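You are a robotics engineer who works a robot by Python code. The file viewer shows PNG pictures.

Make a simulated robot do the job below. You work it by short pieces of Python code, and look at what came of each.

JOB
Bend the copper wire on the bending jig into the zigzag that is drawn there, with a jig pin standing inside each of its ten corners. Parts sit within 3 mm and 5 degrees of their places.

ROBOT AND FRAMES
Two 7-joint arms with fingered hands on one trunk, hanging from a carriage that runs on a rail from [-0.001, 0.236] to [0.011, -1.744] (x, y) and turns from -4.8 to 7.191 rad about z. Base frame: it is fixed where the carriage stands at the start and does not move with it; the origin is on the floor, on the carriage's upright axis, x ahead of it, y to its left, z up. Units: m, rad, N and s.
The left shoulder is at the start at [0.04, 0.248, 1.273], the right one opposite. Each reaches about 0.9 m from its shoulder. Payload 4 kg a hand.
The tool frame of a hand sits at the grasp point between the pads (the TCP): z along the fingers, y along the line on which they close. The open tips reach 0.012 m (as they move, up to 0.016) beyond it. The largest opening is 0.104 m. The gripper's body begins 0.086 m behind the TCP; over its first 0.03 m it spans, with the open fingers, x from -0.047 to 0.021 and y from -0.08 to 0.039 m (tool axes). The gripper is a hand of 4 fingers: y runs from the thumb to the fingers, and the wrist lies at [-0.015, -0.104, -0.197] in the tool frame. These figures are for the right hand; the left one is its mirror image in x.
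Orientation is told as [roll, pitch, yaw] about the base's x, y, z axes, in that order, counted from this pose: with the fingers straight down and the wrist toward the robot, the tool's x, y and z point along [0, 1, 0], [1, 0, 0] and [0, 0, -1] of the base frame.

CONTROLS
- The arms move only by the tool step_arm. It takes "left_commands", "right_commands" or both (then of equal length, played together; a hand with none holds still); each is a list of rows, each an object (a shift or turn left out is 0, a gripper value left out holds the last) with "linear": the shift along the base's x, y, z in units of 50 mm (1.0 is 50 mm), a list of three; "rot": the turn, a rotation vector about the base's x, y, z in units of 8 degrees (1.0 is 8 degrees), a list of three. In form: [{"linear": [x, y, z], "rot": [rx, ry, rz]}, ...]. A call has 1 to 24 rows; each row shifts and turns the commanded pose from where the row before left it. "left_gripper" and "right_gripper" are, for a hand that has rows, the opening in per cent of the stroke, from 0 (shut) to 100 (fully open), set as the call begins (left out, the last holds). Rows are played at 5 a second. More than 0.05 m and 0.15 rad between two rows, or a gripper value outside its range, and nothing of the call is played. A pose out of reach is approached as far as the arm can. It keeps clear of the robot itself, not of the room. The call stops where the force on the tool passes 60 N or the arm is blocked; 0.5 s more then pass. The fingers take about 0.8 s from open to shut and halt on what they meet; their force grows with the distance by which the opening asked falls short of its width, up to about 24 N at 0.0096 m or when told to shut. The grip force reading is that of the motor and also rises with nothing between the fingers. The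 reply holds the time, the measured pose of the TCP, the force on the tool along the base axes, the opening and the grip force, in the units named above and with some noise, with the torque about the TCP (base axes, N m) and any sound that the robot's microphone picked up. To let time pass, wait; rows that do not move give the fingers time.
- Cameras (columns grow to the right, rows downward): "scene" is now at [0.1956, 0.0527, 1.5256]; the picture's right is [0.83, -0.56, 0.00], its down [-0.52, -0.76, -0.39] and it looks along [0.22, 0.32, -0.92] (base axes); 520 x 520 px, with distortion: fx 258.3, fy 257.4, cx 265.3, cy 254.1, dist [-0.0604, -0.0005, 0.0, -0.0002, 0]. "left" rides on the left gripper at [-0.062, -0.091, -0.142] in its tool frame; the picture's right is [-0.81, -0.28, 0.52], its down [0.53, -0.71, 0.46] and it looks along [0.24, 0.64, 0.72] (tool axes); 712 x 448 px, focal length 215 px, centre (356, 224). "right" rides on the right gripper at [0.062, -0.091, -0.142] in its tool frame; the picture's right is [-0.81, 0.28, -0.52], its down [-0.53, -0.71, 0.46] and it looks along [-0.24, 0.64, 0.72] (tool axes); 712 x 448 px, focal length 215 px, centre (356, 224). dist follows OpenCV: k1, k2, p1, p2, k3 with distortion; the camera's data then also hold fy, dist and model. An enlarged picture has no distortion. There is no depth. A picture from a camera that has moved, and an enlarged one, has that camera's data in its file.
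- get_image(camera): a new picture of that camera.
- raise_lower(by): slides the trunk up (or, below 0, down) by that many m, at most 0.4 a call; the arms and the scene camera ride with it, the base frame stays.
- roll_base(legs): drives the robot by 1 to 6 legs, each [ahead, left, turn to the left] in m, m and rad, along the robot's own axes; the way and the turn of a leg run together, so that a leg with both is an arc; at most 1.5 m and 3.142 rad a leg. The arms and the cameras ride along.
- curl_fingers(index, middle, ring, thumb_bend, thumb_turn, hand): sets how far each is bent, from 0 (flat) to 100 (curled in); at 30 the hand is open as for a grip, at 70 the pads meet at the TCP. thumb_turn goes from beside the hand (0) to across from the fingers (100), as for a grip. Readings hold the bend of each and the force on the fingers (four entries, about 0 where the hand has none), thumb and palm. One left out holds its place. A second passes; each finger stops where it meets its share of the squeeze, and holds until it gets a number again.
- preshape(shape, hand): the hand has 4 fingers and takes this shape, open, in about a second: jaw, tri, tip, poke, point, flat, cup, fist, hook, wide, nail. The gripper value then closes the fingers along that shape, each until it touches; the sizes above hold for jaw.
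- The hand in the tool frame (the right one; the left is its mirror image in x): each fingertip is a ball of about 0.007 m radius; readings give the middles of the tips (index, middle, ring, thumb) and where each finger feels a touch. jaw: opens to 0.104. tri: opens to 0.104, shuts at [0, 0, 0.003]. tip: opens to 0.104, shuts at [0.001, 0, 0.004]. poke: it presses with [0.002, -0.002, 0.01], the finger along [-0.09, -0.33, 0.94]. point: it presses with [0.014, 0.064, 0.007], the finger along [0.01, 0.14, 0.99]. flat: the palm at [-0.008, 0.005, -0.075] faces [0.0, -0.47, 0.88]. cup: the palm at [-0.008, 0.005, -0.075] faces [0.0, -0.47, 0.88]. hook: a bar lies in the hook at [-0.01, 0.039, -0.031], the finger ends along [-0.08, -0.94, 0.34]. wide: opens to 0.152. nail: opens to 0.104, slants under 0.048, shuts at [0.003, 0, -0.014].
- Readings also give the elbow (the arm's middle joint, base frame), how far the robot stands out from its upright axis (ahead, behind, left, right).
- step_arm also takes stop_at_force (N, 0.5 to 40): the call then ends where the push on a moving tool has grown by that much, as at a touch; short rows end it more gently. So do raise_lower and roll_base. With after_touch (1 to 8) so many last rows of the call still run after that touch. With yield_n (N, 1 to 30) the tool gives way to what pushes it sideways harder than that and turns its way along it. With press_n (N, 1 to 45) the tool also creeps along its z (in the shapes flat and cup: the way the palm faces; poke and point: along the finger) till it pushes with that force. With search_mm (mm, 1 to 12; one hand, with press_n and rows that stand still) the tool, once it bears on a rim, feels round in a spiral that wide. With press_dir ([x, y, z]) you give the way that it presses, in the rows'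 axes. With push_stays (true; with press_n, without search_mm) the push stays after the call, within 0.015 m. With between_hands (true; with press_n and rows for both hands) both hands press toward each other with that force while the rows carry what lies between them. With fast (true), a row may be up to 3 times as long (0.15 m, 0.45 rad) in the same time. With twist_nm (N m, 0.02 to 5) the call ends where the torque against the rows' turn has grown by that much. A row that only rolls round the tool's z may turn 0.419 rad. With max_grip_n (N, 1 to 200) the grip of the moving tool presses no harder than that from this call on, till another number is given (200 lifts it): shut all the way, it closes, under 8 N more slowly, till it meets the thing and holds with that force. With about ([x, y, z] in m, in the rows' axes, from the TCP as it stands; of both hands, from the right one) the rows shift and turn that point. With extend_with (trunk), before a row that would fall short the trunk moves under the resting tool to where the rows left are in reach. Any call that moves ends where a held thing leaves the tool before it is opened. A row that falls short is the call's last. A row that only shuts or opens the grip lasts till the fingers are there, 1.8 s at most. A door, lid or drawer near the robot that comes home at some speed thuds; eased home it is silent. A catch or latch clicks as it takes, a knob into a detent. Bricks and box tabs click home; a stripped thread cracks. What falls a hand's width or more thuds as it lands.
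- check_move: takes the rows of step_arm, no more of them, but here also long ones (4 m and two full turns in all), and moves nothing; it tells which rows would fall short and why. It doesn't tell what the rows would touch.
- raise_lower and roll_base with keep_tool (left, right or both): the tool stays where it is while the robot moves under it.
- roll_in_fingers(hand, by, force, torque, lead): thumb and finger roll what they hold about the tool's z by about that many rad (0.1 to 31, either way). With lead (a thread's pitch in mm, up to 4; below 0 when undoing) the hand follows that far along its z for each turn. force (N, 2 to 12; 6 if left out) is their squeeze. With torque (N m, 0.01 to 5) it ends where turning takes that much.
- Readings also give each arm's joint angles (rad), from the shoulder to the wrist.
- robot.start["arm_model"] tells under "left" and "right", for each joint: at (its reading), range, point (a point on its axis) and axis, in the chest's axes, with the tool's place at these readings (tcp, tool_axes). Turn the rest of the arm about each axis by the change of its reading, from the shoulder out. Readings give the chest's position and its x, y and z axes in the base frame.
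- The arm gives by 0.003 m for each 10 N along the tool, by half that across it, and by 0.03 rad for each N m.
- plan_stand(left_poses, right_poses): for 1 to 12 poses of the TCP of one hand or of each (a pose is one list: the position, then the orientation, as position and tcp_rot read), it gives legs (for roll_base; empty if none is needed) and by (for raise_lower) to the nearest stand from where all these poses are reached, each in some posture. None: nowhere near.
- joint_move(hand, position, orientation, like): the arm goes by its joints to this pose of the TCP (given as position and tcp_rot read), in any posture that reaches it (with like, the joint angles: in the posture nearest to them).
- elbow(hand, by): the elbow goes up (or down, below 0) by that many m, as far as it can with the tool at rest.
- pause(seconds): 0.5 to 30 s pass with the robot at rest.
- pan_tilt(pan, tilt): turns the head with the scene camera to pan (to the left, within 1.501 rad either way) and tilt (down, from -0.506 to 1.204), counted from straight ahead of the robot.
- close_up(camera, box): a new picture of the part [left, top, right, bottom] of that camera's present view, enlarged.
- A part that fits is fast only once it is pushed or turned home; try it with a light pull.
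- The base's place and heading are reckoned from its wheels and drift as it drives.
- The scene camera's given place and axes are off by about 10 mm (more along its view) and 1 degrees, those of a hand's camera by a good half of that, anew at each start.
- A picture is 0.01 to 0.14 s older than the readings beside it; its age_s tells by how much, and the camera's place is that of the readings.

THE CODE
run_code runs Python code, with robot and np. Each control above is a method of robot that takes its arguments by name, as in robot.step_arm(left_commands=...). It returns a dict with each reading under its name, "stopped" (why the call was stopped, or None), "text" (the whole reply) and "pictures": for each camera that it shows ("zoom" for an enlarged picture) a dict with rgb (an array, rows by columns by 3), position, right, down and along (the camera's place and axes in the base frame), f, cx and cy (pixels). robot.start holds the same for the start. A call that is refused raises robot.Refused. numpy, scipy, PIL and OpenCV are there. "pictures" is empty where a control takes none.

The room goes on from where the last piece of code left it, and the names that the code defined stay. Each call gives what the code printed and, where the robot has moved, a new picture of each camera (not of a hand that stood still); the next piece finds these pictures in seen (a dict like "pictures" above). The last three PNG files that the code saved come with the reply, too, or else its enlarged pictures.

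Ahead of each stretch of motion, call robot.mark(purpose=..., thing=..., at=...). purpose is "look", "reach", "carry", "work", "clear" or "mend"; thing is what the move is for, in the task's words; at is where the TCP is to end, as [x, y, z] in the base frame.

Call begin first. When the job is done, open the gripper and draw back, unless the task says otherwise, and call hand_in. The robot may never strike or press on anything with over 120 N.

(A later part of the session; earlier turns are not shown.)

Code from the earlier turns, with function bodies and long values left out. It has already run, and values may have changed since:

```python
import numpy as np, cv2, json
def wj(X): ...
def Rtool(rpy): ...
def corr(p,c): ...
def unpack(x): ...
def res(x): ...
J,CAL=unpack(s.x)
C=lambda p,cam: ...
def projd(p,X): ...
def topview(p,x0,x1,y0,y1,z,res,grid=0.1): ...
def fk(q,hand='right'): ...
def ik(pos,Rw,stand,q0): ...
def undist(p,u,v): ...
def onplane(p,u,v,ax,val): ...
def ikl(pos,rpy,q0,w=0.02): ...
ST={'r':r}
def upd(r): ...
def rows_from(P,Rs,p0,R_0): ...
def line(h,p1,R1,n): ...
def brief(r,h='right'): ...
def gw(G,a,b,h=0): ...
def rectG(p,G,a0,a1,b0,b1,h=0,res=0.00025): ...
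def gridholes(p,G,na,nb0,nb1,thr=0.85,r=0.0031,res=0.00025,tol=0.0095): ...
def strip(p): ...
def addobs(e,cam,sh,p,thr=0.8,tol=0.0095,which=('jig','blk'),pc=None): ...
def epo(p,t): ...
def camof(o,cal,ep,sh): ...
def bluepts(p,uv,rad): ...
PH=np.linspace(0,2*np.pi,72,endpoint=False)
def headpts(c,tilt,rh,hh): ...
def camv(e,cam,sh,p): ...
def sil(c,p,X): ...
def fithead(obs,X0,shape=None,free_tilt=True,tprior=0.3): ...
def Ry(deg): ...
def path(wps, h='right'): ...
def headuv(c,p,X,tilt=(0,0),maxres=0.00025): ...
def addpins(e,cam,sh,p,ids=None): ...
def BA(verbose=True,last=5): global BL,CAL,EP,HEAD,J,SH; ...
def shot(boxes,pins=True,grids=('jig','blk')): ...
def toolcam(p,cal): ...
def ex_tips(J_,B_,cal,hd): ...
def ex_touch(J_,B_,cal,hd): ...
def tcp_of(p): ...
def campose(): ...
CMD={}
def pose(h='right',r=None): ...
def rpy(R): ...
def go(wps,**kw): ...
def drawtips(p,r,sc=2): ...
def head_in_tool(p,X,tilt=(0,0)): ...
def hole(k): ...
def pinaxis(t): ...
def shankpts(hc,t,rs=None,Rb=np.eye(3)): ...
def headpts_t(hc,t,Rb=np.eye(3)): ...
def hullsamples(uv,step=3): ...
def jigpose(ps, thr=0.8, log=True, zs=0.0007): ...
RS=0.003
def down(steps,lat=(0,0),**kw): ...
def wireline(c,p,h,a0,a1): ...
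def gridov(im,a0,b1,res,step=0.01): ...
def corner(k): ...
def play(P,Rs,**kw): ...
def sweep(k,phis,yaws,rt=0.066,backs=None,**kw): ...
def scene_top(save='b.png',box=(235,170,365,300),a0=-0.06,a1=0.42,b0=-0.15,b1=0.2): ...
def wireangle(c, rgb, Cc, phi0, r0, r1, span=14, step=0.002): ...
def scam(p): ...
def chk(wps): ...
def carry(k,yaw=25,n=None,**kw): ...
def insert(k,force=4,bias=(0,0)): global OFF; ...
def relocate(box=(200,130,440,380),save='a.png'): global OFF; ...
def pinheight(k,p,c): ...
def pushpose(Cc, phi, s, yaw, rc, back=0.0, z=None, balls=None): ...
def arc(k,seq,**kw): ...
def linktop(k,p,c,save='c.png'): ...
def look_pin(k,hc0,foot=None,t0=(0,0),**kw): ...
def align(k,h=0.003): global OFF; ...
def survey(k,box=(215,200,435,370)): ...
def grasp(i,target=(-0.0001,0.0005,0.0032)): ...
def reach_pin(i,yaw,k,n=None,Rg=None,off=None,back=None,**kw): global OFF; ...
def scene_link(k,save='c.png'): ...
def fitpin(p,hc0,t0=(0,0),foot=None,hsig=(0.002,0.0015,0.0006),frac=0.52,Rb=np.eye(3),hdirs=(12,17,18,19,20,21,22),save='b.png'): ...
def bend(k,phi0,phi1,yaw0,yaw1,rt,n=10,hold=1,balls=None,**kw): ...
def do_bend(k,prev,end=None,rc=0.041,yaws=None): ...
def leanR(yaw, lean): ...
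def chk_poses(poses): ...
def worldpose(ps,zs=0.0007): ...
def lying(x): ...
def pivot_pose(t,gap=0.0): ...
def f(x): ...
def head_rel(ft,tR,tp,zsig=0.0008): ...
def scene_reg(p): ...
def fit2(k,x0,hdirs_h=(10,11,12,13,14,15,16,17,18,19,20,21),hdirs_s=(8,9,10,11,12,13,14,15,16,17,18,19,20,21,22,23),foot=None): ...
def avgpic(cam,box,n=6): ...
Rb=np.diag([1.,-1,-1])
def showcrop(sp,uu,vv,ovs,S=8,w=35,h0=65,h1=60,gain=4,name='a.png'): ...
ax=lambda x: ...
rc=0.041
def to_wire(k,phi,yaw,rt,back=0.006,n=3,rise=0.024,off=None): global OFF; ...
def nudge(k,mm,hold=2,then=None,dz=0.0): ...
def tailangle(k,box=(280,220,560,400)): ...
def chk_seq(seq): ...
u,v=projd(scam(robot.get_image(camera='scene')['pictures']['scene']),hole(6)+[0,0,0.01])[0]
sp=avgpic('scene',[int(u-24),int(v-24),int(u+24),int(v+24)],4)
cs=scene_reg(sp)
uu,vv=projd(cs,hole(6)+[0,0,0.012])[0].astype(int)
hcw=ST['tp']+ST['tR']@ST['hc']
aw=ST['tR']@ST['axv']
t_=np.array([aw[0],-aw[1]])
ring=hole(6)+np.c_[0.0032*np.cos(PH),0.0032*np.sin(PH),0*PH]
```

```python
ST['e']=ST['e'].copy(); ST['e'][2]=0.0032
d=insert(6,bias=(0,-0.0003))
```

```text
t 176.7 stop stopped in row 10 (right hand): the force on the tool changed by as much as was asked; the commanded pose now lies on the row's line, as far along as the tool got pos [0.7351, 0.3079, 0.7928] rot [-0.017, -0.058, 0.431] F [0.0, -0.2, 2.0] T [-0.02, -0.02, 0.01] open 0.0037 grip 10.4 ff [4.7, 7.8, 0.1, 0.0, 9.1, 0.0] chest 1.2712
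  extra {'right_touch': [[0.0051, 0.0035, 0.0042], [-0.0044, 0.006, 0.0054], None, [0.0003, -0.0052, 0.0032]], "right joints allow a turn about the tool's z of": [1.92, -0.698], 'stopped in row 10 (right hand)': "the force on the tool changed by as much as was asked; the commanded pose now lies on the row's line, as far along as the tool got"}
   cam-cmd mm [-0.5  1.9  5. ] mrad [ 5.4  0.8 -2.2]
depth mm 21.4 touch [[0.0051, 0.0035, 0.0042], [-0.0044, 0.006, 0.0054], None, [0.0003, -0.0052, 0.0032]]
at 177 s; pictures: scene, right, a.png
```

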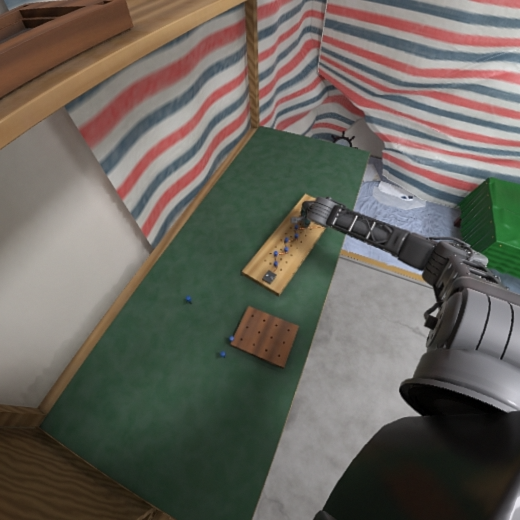

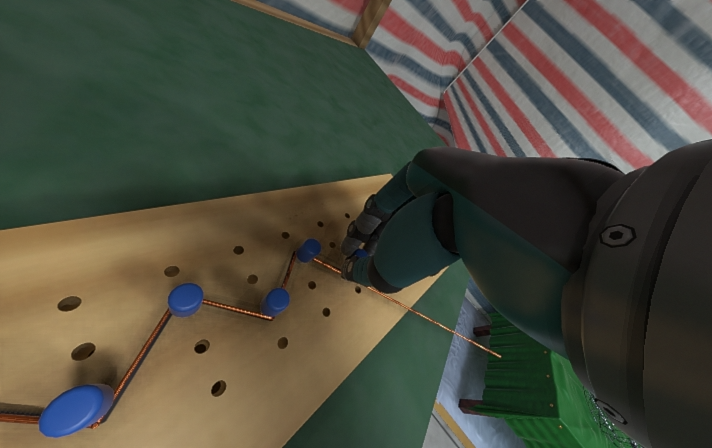

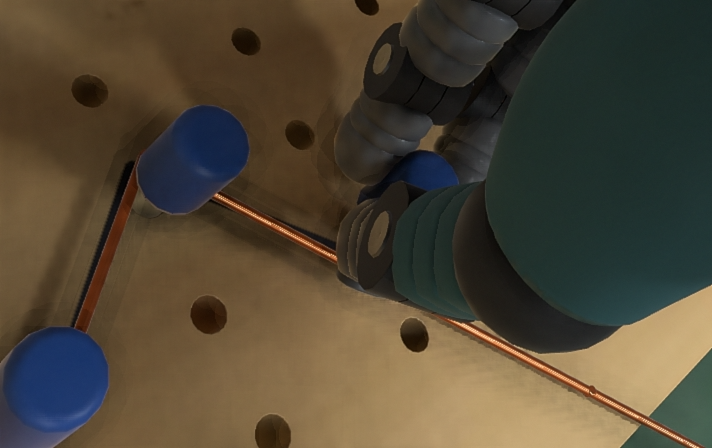

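```python
OFF=np.array([0.0,0.0018,-0.0012])
do_bend(6,-51.4)
```

```text
t 180.0 stop None pos [0.7207, 0.2443, 0.7825] rot [0.007, 0.001, 0.238] F [0.6, 0.3, 0.9] T [-0.01, -0.01, -0.02] open 0.0265 grip 0.1 ff [0.0, 0.2, 0.0, 0.0, 0.0, 0.0] chest 1.2723
  extra {"right joints allow a turn about the tool's z of": [2.269, -0.698]}
   cam-cmd mm [ 0.4  0.5 -2.1] mrad [4.1 2.5 0.5] read-cmd [ 0.5 -0.7 -2.3]
jigpose holes [10] shift [-0.5  0.5 -0.5  0.1 -0.7 -2.3] rms 0.6
true-cmd [-0.1  1.  -2.6] height 11.4
t 182.9 stop None pos [0.7702, 0.3009, 0.7844] rot [-0.004, -0.001, 0.864] F [1.3, -1.0, 0.3] T [0.0, 0.0, -0.03] open 0.0259 grip 0.0 ff [2.5, 0.1, 0.0, 0.1, 0.0, 0.0] chest 1.2709
  extra {'right_touch': [[0.0141, 0.0272, 0.0094], None, None, None], "right joints allow a turn about the tool's z of": [2.094, -0.175]}
   cam-cmd mm [ 1.7 -0.8 -0.2] mrad [ 0.7 -5.1 -7.8]
jigpose holes [7] shift [ 0.5  1.2 -1.  -0.3 -0.8 -0.8] rms 0.61
true-cmd [ 2.2  0.4 -1.2] height 14.2
link hand {'ang': 47.16, 'from_corner': 47.75, 'off': 0.38, 'n': 10, 'r': 37}
previous {'ang': -41.55, 'from_corner': -43.83, 'off': -0.98, 'n': 15, 'r': 25}
at 183 s; pictures: scene, right, a.png, c.png
```

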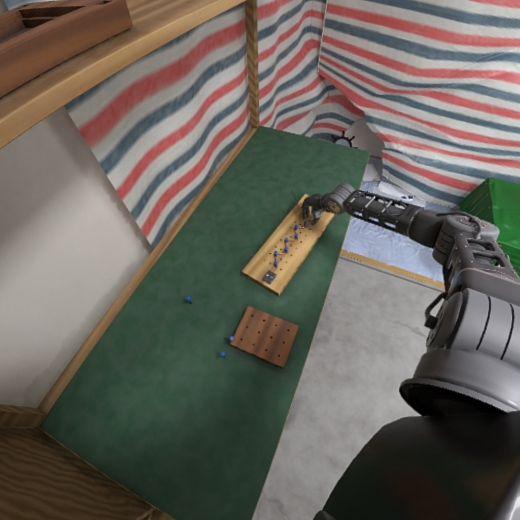

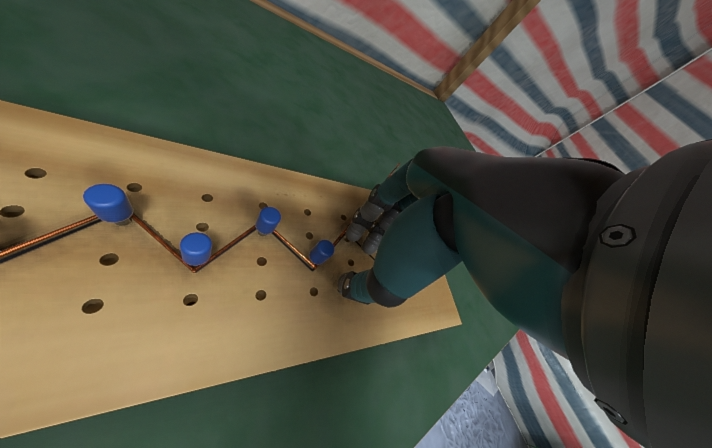

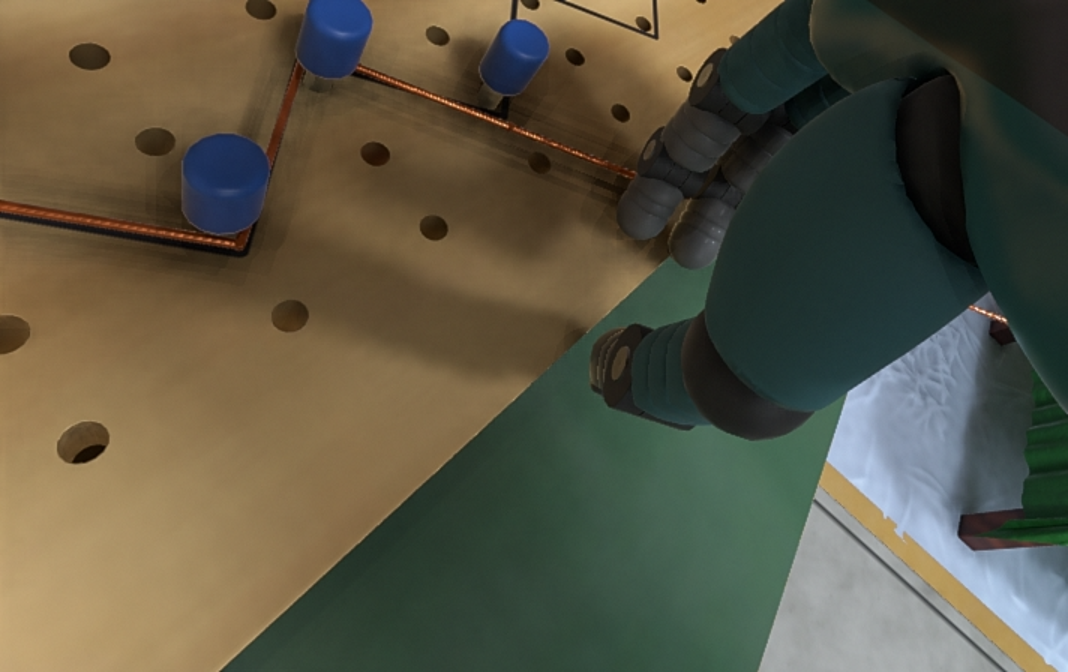

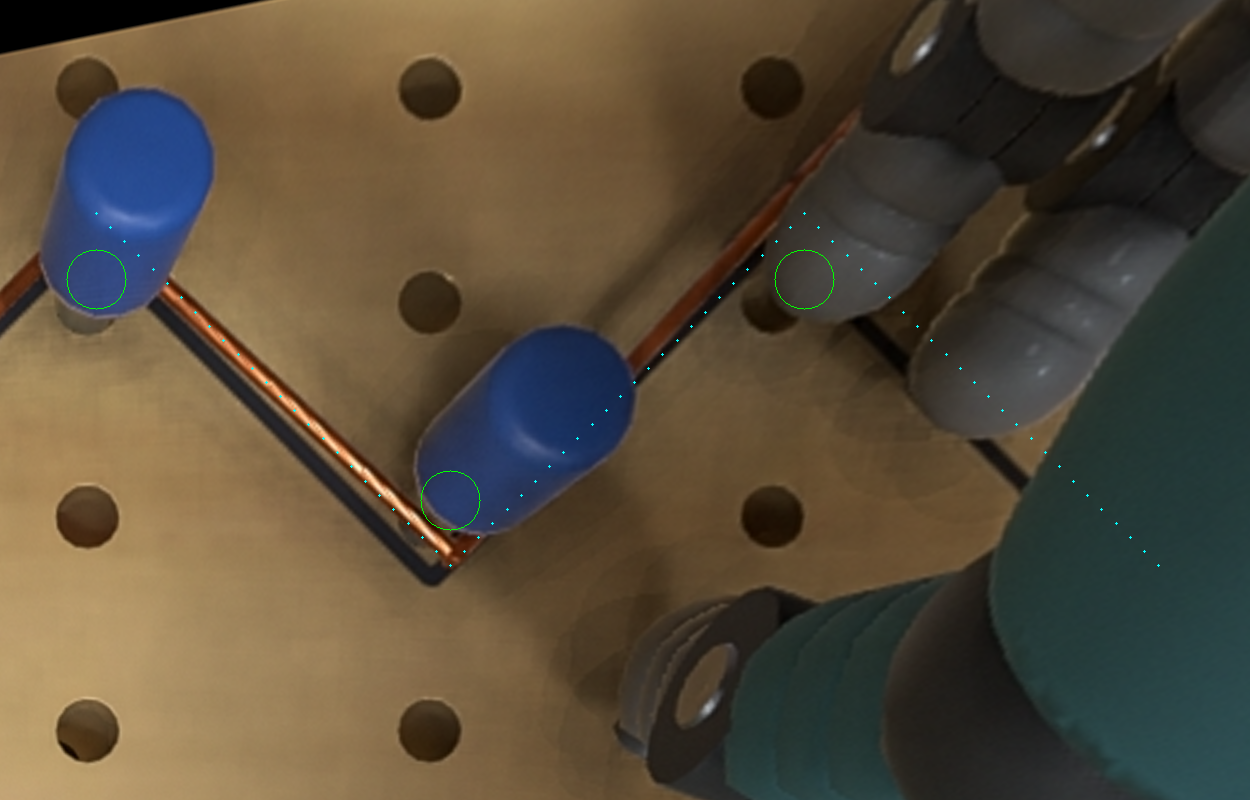

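```python
r=reach_pin(0,45,7,off=[-0.001,0.0014,-0.0012])
if r is not None: scene_link(6)
```

```text
t 187.4 stop None pos [0.304, 0.557, 0.7851] rot [0.002, -0.002, 0.784] F [0.6, 0.2, 0.2] T [-0.05, 0.0, 0.02] open 0.0322 grip 0.1 ff [0.0, 0.0, 0.0, 0.0, 0.0, 0.0] chest 1.2707
  extra {"right joints allow a turn about the tool's z of": [1.396, -2.618]}
   cam-cmd mm [ 0.6  3.4 -1.5] mrad [ 4.5 -1.6 -0.1] read-cmd [ 2.2  1.  -1.5]
head in tool [array([-0. , -0.2,  3.2]), array([ 0.6, -1.2,  1.6]), array([302.3, 559.2, 781.9])]
scene holes 24 [0.1 0.1] link {'ang': 46.96, 'from_corner': 48.22, 'off': 0.84, 'n': 11, 'r': 38} tail {'ang': 47.68, 'from_corner': 47.98, 'off': 0.39, 'n': 25, 'r': 76}
at 187 s; pictures: scene, right, a.png, c.png
```

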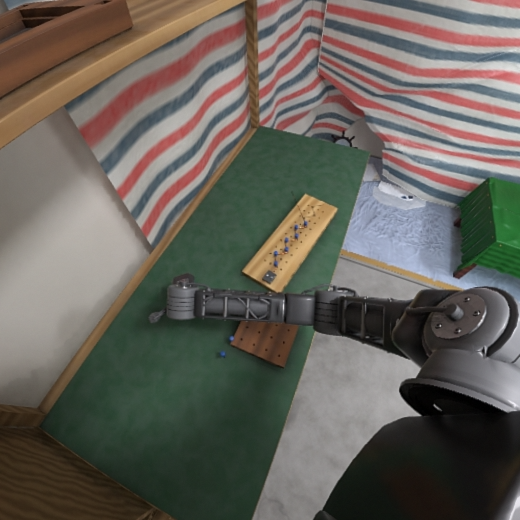

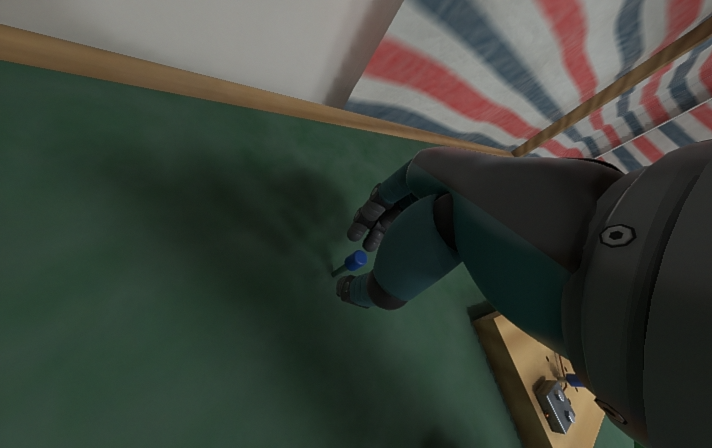

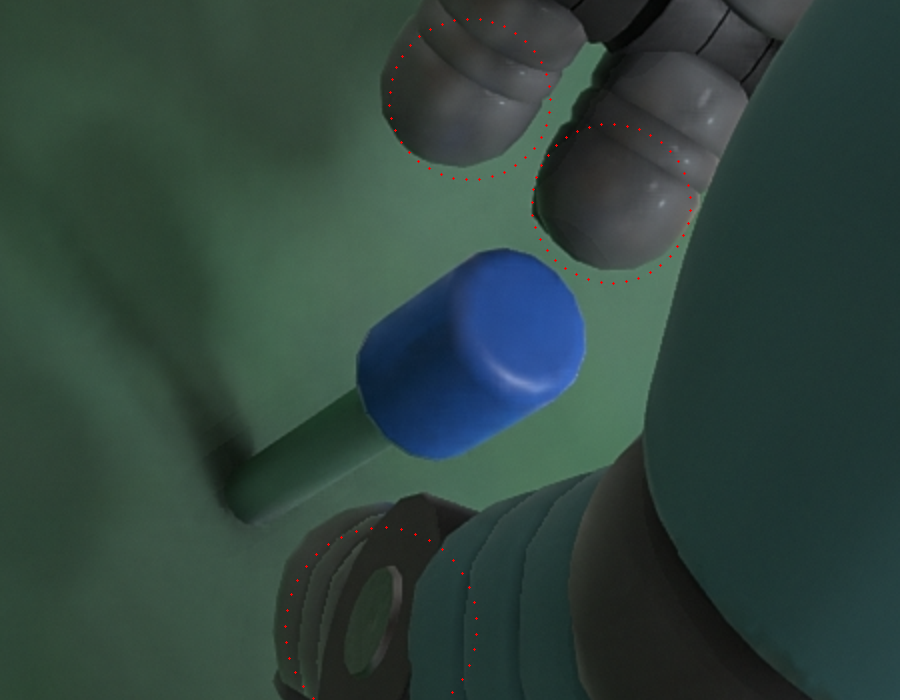

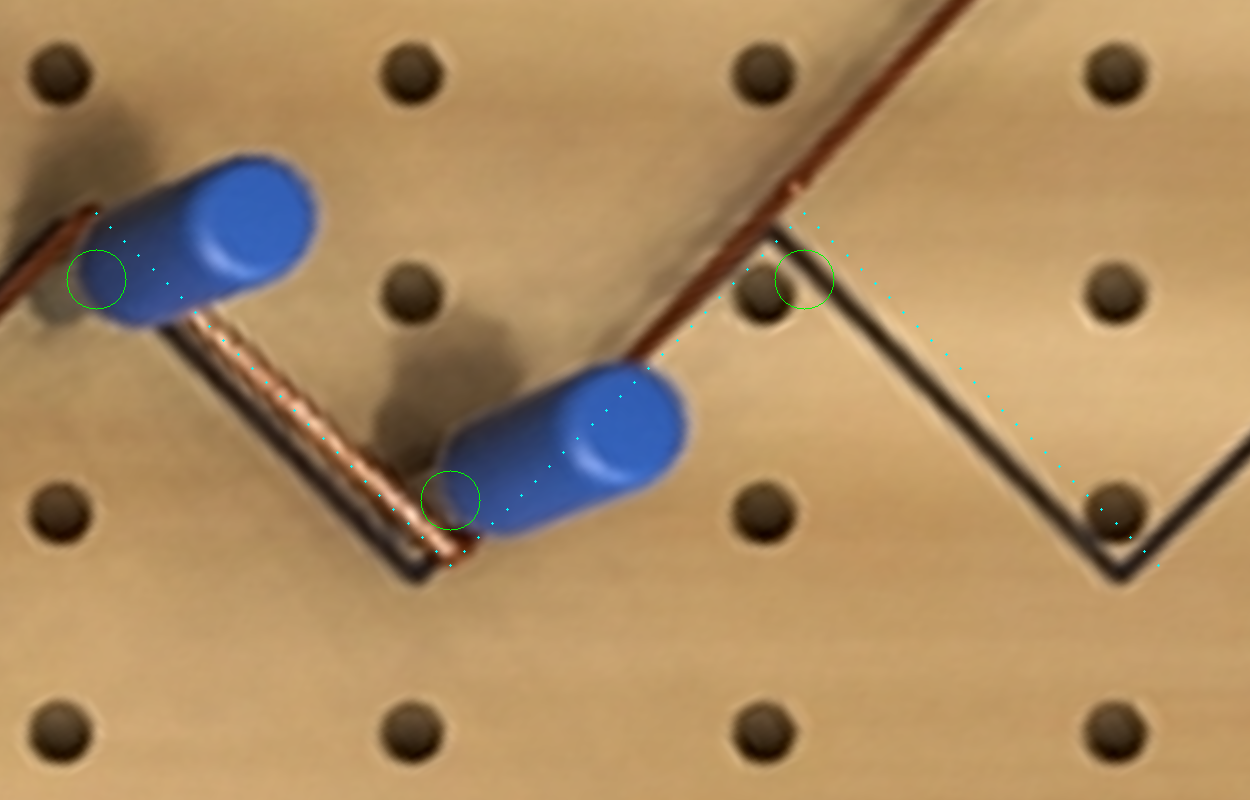

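```python
if grasp(0):
    OFF=np.array([0.0008,0.002,-0.0012]); e=carry(7)
```

```text
correction [ 0. -0. -0.]
t 190.0 stop None pos [0.3041, 0.5569, 0.7851] rot [0.002, -0.002, 0.784] F [0.6, 0.0, 0.5] T [0.0, 0.0, -0.01] open 0.0055 grip 4.8 ff [2.7, 2.5, 0.0, 0.0, 4.3, 0.0] chest 1.2707
  extra {'left_mean force': [0.07, 0.03, 0.0], 'right_mean force': [0.09, -0.01, 0.05], 'right_touch': [[0.0032, 0.0055, 0.0039], [-0.0053, 0.0032, 0.0043], None, [0.0002, -0.0059, 0.0036]], "right joints allow a turn about the tool's z of": [1.396, -2.618]}
   cam-cmd mm [ 0.7  3.3 -1.5] mrad [ 4.6 -1.5 -0. ] read-cmd [ 2.3  0.9 -1.5]
touch [[0.0032, 0.0055, 0.0039], [-0.0053, 0.0032, 0.0043], None, [0.0002, -0.0059, 0.0036]] ok True
t 194.8 stop None pos [0.7774, 0.3213, 0.822] rot [0.005, 0.0, 0.428] F [-0.9, -0.9, 0.0] T [0.03, -0.02, -0.02] open 0.0058 grip 6.6 ff [3.7, 3.3, 0.0, 0.0, 5.7, 0.0] chest 1.2733
  extra {'right_touch': [[0.0057, 0.0046, 0.0036], [-0.0053, 0.0043, 0.0037], None, [0.0006, -0.0058, 0.0027]], "right joints allow a turn about the tool's z of": [1.571, -1.571]}
   cam-cmd mm [ 1.9  1.  -2.3] mrad [ 5.6 -1.7 -6.1] read-cmd [ 3.  -2.  -1.4]
touch [[0.0057, 0.0046, 0.0036], [-0.0053, 0.0043, 0.0037], None, [0.0006, -0.0058, 0.0027]]
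jigpose holes [5] shift [-0.6  0.   0.5 -0.2  0.1 -0.4] rms 0.29
pin head [0.81 0.31 2.18] tilt [ 1.3 -2.6] tip [ 1.71 -1.52 42.13] median res 0.08
tip-hole world mm [-1.56  0.14  8.68] axis deg [-2.8  0.4] true-cmd [ 1.3  1.  -1.8]
at 195 s; pictures: scene, right, b.png
```

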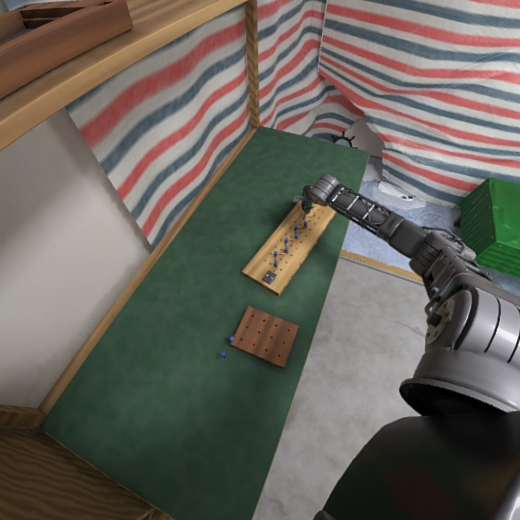

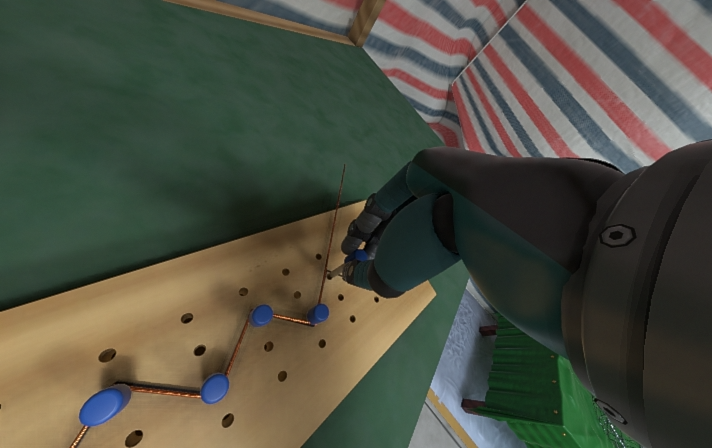

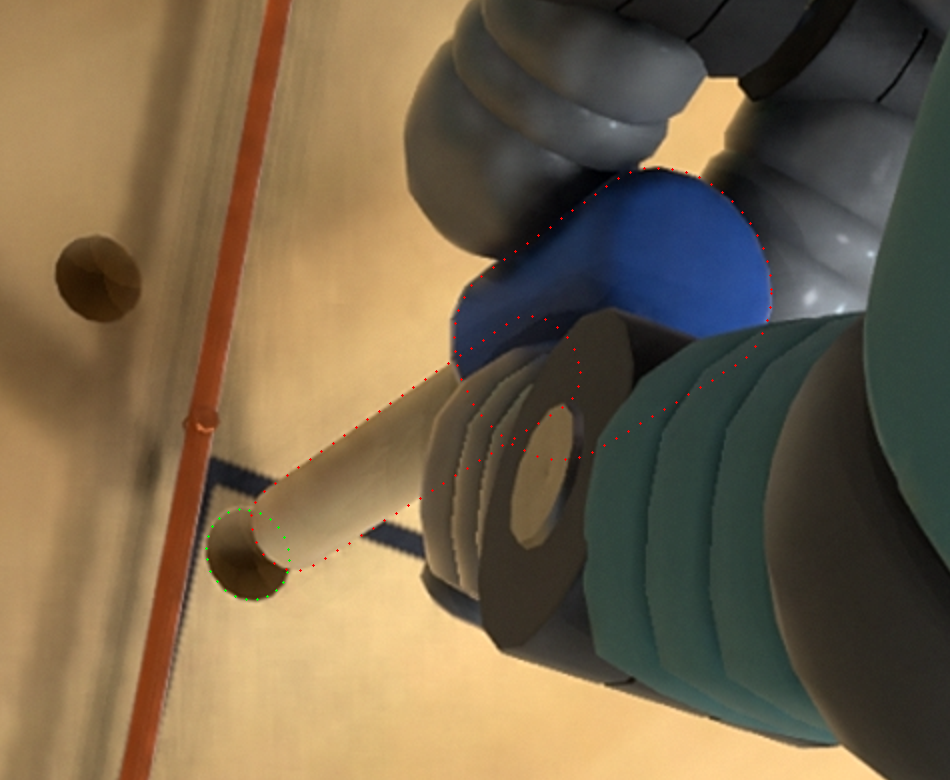

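```python
e=align(7,h=0.0025)
```

```text
t 195.8 stop None pos [0.7744, 0.3226, 0.8156] rot [-0.021, -0.044, 0.434] F [-0.2, 0.3, -0.4] T [0.0, 0.01, 0.01] open 0.0058 grip 6.9 ff [3.8, 3.5, 0.1, 0.0, 5.7, 0.0] chest 1.2733
  extra {'right_touch': [[0.0051, 0.0046, 0.004], [-0.0048, 0.0037, 0.0035], None, [0.0004, -0.006, 0.0026]], "right joints allow a turn about the tool's z of": [1.571, -1.571]}
   cam-cmd mm [-0.8 -0.  -2.2] mrad [ 6.2 -0.4 -5.4] read-cmd [ 0.5 -0.9 -1.7]
jigpose holes [5] shift [ 0.6  1.8  0.7 -0.3 -0.4  0.4] rms 0.59
pin head [0.85 0.18 2.  ] tilt [ 1.4 -2.6] tip [ 1.84 -1.66 41.95] median res 0.15
tip-hole world mm [-1.65  0.88  2.97] axis deg [-0.1  0.1] true-cmd [-0.2  1.8 -1.5]
at 196 s; pictures: scene, right, b.png
```

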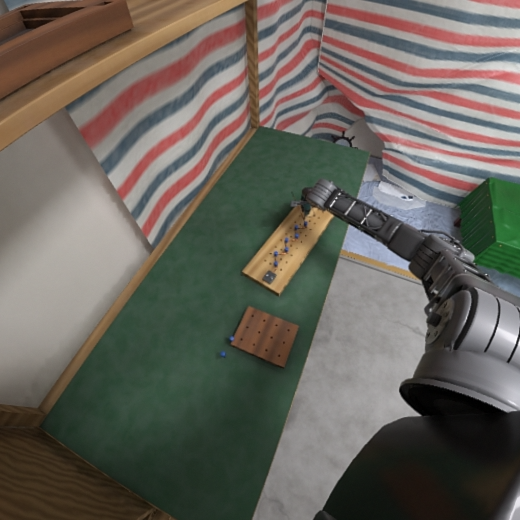

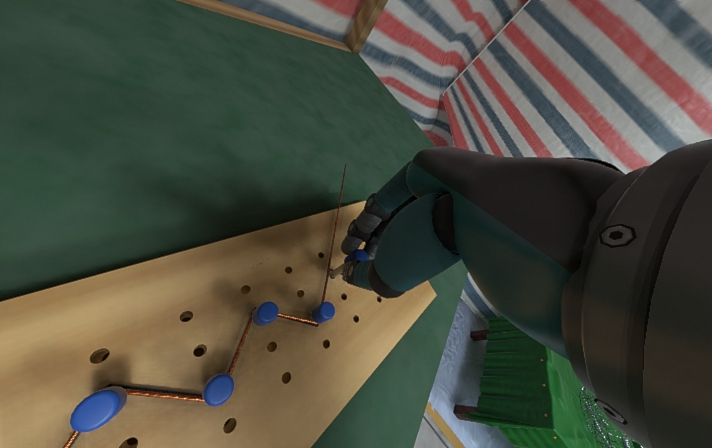

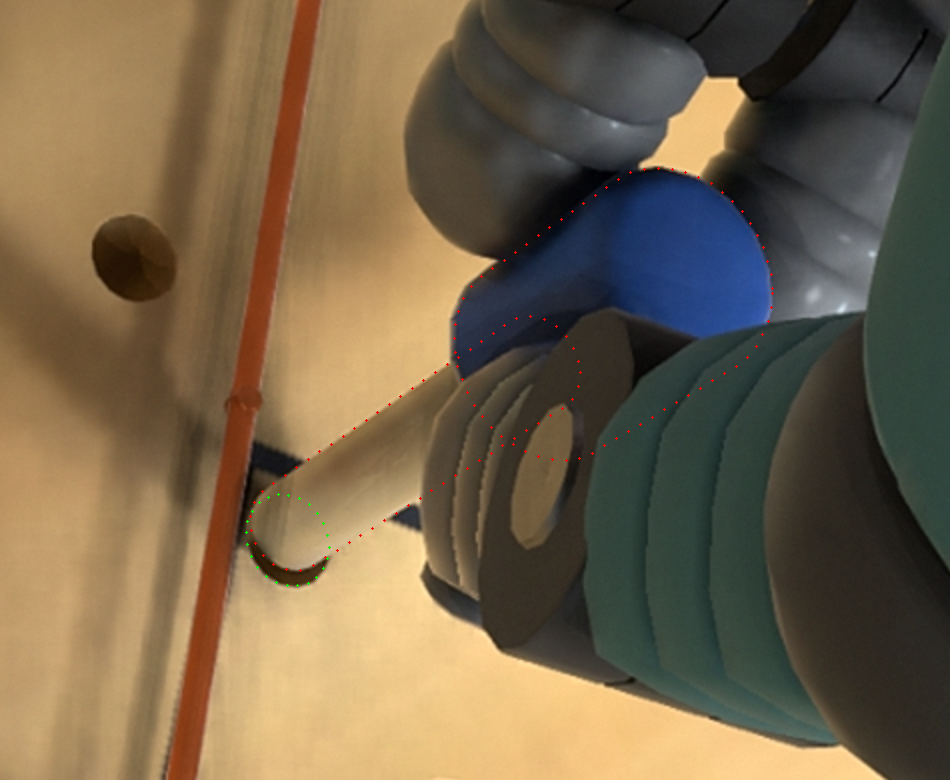

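```python
d=insert(7)
```

```text
t 197.1 stop stopped in row 4 (right hand): the force on the tool changed by as much as was asked; the commanded pose now lies on the row's line, as far along as the tool got pos [0.7764, 0.3219, 0.8141] rot [-0.021, -0.044, 0.434] F [-0.1, 0.0, 0.5] T [0.01, 0.03, 0.03] open 0.0047 grip 8.7 ff [6.2, 5.4, 0.1, 0.0, 7.8, 0.0] chest 1.2732
  extra {'right_touch': [[0.0052, 0.0056, 0.0039], [-0.0048, 0.0034, 0.0042], None, [-0.0006, -0.0062, 0.0038]], "right joints allow a turn about the tool's z of": [1.571, -1.571], 'stopped in row 4 (right hand)': "the force on the tool changed by as much as was asked; the commanded pose now lies on the row's line, as far along as the tool got"}
   cam-cmd mm [-0.3  0.7 26.3] mrad [ 4.7  1.  -3.6]
depth mm -0.5 touch [[0.0052, 0.0056, 0.0039], [-0.0048, 0.0034, 0.0042], None, [-0.0006, -0.0062, 0.0038]]
at 197 s; pictures: scene, a.png
```

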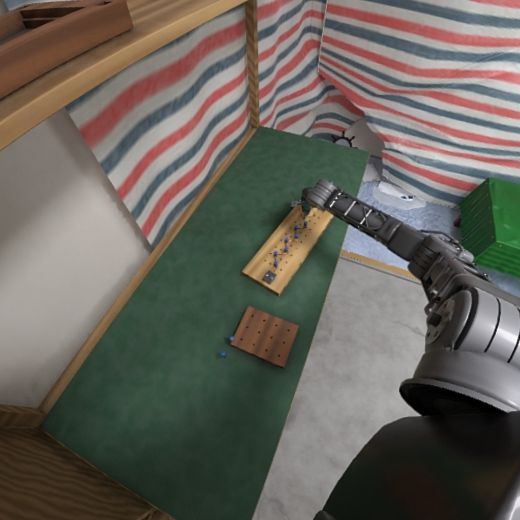

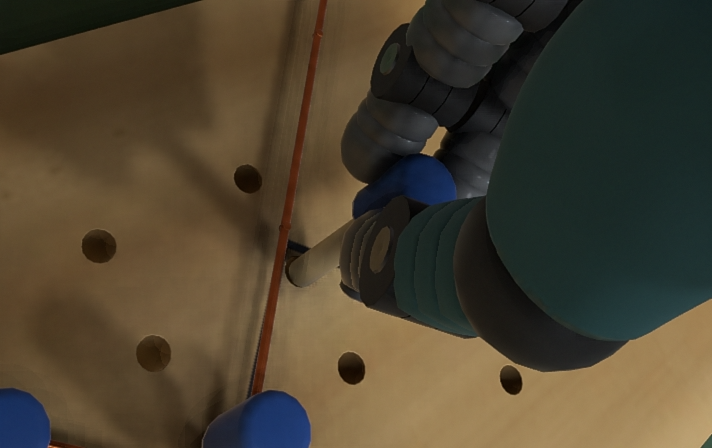

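```python
def scene_pin(k):
    global cs
    u,v=projd(scam(robot.get_image(camera='scene')['pictures']['scene']),hole(k)+[0,0,0.01])[0]
    sp=avgpic('scene',[int(u-24),int(v-24),int(u+24),int(v+24)],4); cs=scene_reg(sp)
    uu,vv=projd(cs,hole(k)+[0,0,0.012])[0].astype(int)
    hcw=ST['tp']+ST['tR']@ST['hc']; aw=ST['tR']@ST['axv']; t_=np.array([aw[0],-aw[1]])
    ring=hole(k)+np.c_[0.0032*np.cos(PH),0.0032*np.sin(PH),0*PH]
    showcrop(sp,uu,vv,[(shankpts(hcw,t_,RS,Rb),(255,0,0)),(ring,(0,255,0))],gain=2.0,h0=50,h1=45)
e=look_pin(7,ST['hc'],t0=(ST['axv'][0],ST['axv'][1])); scene_pin(7)
print(CMD['p'],ST['cp'][0],ST['r']['right_position'],ST['tp'])
```

```text
jigpose holes [5] shift [ 0.4  1.8  0.7 -0.1 -0.2  0. ] rms 0.57
pin head [ 0.61 -0.4   2.03] tilt [ 0.8 -3.5] tip [ 1.16 -2.81 41.96] median res 0.1
tip-hole world mm [-0.57 -0.51  0.45] axis deg [-0.7 -0.9] true-cmd [ 0.1  2.5 -1.5]
scene holes 11 rms 0.36
[0.77554223 0.32259632 0.81482019] [0.77526629 0.32324671 0.81257493] [0.7764, 0.3219, 0.8141] [0.775647   0.32504763 0.81329955]
at 197 s; pictures: b.png, a.png
```

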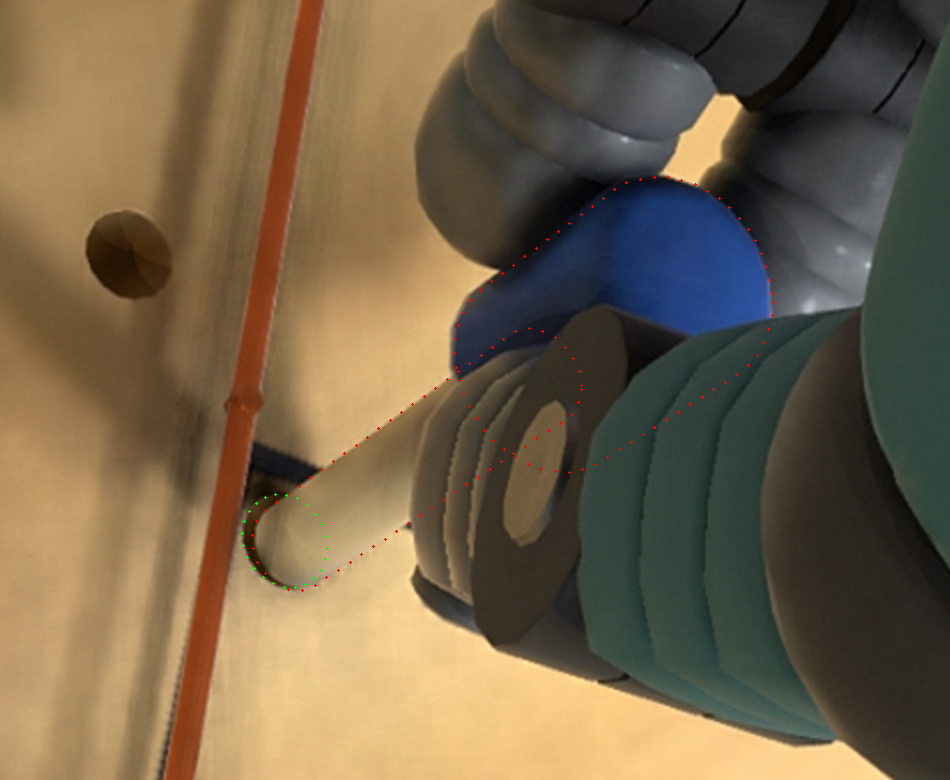

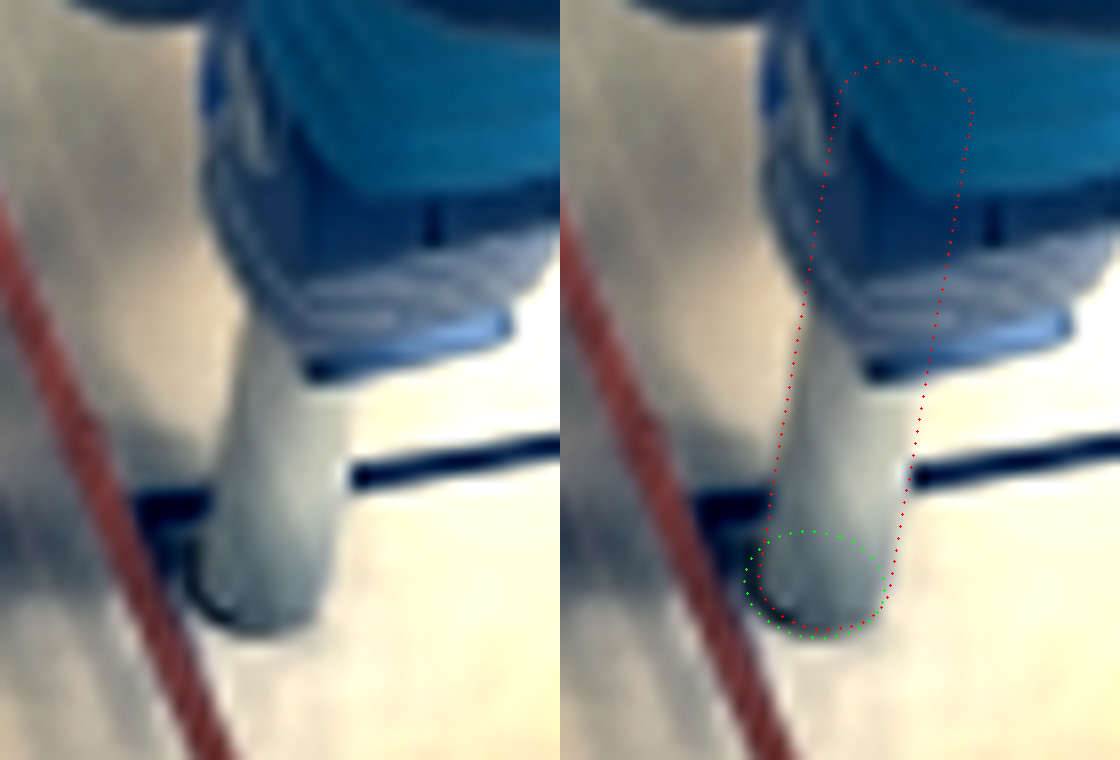

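```python
ST['e']=ST['e'].copy(); ST['e'][2]=0.002
d=insert(7)
```

```text
t 199.6 stop stopped in row 10 (right hand): the force on the tool changed by as much as was asked; the commanded pose now lies on the row's line, as far along as the tool got pos [0.778, 0.3228, 0.7912] rot [-0.021, -0.044, 0.434] F [0.9, 0.5, 0.7] T [0.0, 0.02, -0.02] open 0.0054 grip 10.3 ff [5.6, 5.5, 0.0, 0.0, 9.0, 0.0] chest 1.2732
  extra {'right_touch': [[0.005, 0.0038, 0.0036], [-0.0052, 0.0037, 0.0038], None, [-0.0001, -0.0058, 0.0026]], "right joints allow a turn about the tool's z of": [1.571, -1.396], 'stopped in row 10 (right hand)': "the force on the tool changed by as much as was asked; the commanded pose now lies on the row's line, as far along as the tool got"}
   cam-cmd mm [-0.2  1.3  4.7] mrad [ 5.2  0.8 -4. ]
depth mm 21.7 touch [[0.005, 0.0038, 0.0036], [-0.0052, 0.0037, 0.0038], None, [-0.0001, -0.0058, 0.0026]]
at 200 s; pictures: scene, right, a.png
```

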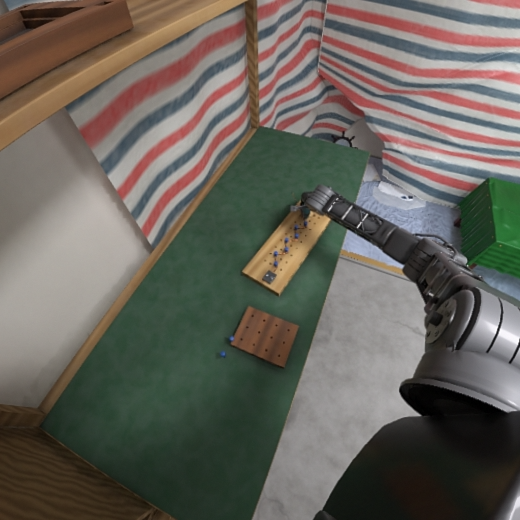

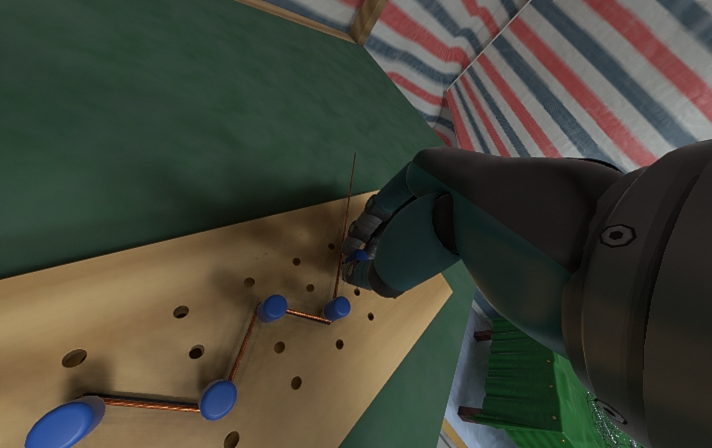

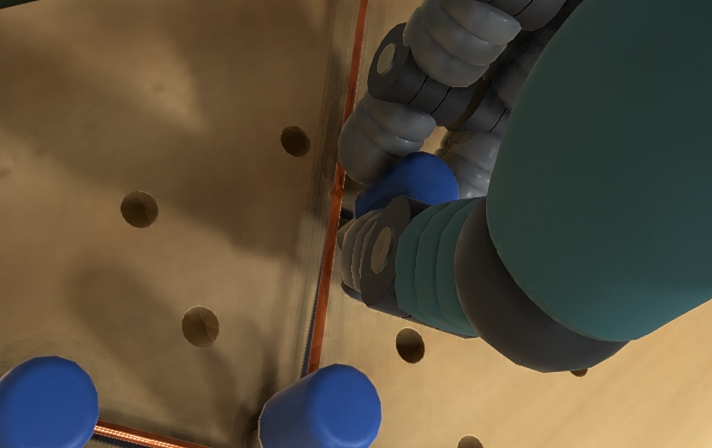

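```python
def bend(k,phi0,phi1,yaw0,yaw1,rt,n=10,hold=1,balls=None,dz=0.0,**kw):
    s=1 if k%2==0 else -1; t=np.arange(0,n+1)/n; t=0.35*t+0.65*(3*t*t-2*t**3)
    ph=list(phi0+(phi1-phi0)*t)+[phi1]*hold; yw=list(yaw0+(yaw1-yaw0)*t)+[yaw1]*hold; zz=list(dz*np.minimum(1,2*t))+[dz]*hold
    robot.mark(purpose='work',thing='copper wire round pin %d'%(k+1),at=[float(v) for v in pushpose(corner(k),phi1,s,yaw1,rt,balls=balls)[0]])
    W=[pushpose(corner(k),f,s,y,rt,balls=balls) for f,y in zip(ph,yw)]; P=[w[0]-OFF+[0,0,z] for w,z in zip(W,zz)]; Rs=[w[1] for w in W]
    t_=robot.check_move(right_commands=rows_from(P,Rs,CMD['p'],CMD['R']))['text'].split('\n')[0]
    if 'every row' not in t_: print('CHECK',t_); return None
    return play(P,Rs,**kw)
prev=47.7; ph0=45+np.degrees(np.arctan((0.05+rc)*np.tan(np.radians(prev-45))/rc))
r=to_wire(7,ph0,56,rc,off=[-0.0005,0.002,-0.0018])
if r is not None:
    relocate(box=(200,170,440,380),save='a.png'); print(r['right_fingertips'],r['right_finger forces'])
    if abs(ST['tp'][2]-J['o'][2]-0.013)<0.003 and max(r['right_finger forces'])<3:
        r=bend(7,ph0,-58,56,25,rc,hold=2,dz=-0.0008)
        if r is not None: print(r['right_fingertips']); tailangle(7)
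```

```text
t 203.0 stop None pos [0.8139, 0.3845, 0.7835] rot [0.005, 0.001, 0.976] F [-0.1, 0.6, -0.1] T [0.04, 0.01, 0.01] open 0.0268 grip 0.1 ff [0.0, 0.0, 0.0, 0.0, 0.1, 0.0] chest 1.2733
  extra {"right joints allow a turn about the tool's z of": [1.222, -0.175]}
   cam-cmd mm [-0.1  1.9 -1.6] mrad [1.5 2.5 0. ] read-cmd [ 2.4  0.4 -1.9]
jigpose holes [5] shift [ 0.7  1.1 -0.1  0.1 -0.1 -1.2] rms 0.39
true-cmd [ 0.5  3.  -1.7] height 12.9
[[0.0088, 0.0199, 0.0044], [-0.009, 0.0197, 0.0034], [-0.0252, -0.0068, -0.0563], [-0.0004, -0.0208, 0.0032]] [0.0, 0.0, 0.0, 0.0, 0.1, 0.0]
t 205.9 stop None pos [0.8216, 0.3038, 0.7879] rot [0.007, -0.007, 0.431] F [3.8, 1.3, 3.7] T [-0.05, 0.02, -0.01] open 0.0241 grip 0.0 ff [0.1, 0.0, 0.0, 0.1, 5.4, 0.1] chest 1.2722
  extra {'left_mean force': [0.14, -0.23, -0.23], 'right_mean force': [3.45, 1.84, 3.27], 'right_touch': [None, None, None, [0.0027, -0.0239, 0.0111]], "right joints allow a turn about the tool's z of": [1.222, -0.349]}
   cam-cmd mm [3.8 1.9 2.6] mrad [10.3 -7.1 -6.3]
[[0.0088, 0.0199, 0.0044], [-0.009, 0.0197, 0.0034], [-0.0252, -0.0068, -0.0563], [-0.0011, -0.0191, 0.0031]]
jigpose holes [8, 5] shift [ 0.3  1.4 -0.  -0.5  1.7 -1.8] rms 0.81
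height 16.2 true-cmd [4.1 3.2 2.5]
 link {'ang': -45.35, 'from_corner': -46.61, 'off': -0.59, 'n': 8, 'r': 27}
 tail {'ang': -48.51, 'from_corner': -47.51, 'off': 2.16, 'n': 24, 'r': 123}
at 206 s; pictures: scene, right, a.png, c.png
```

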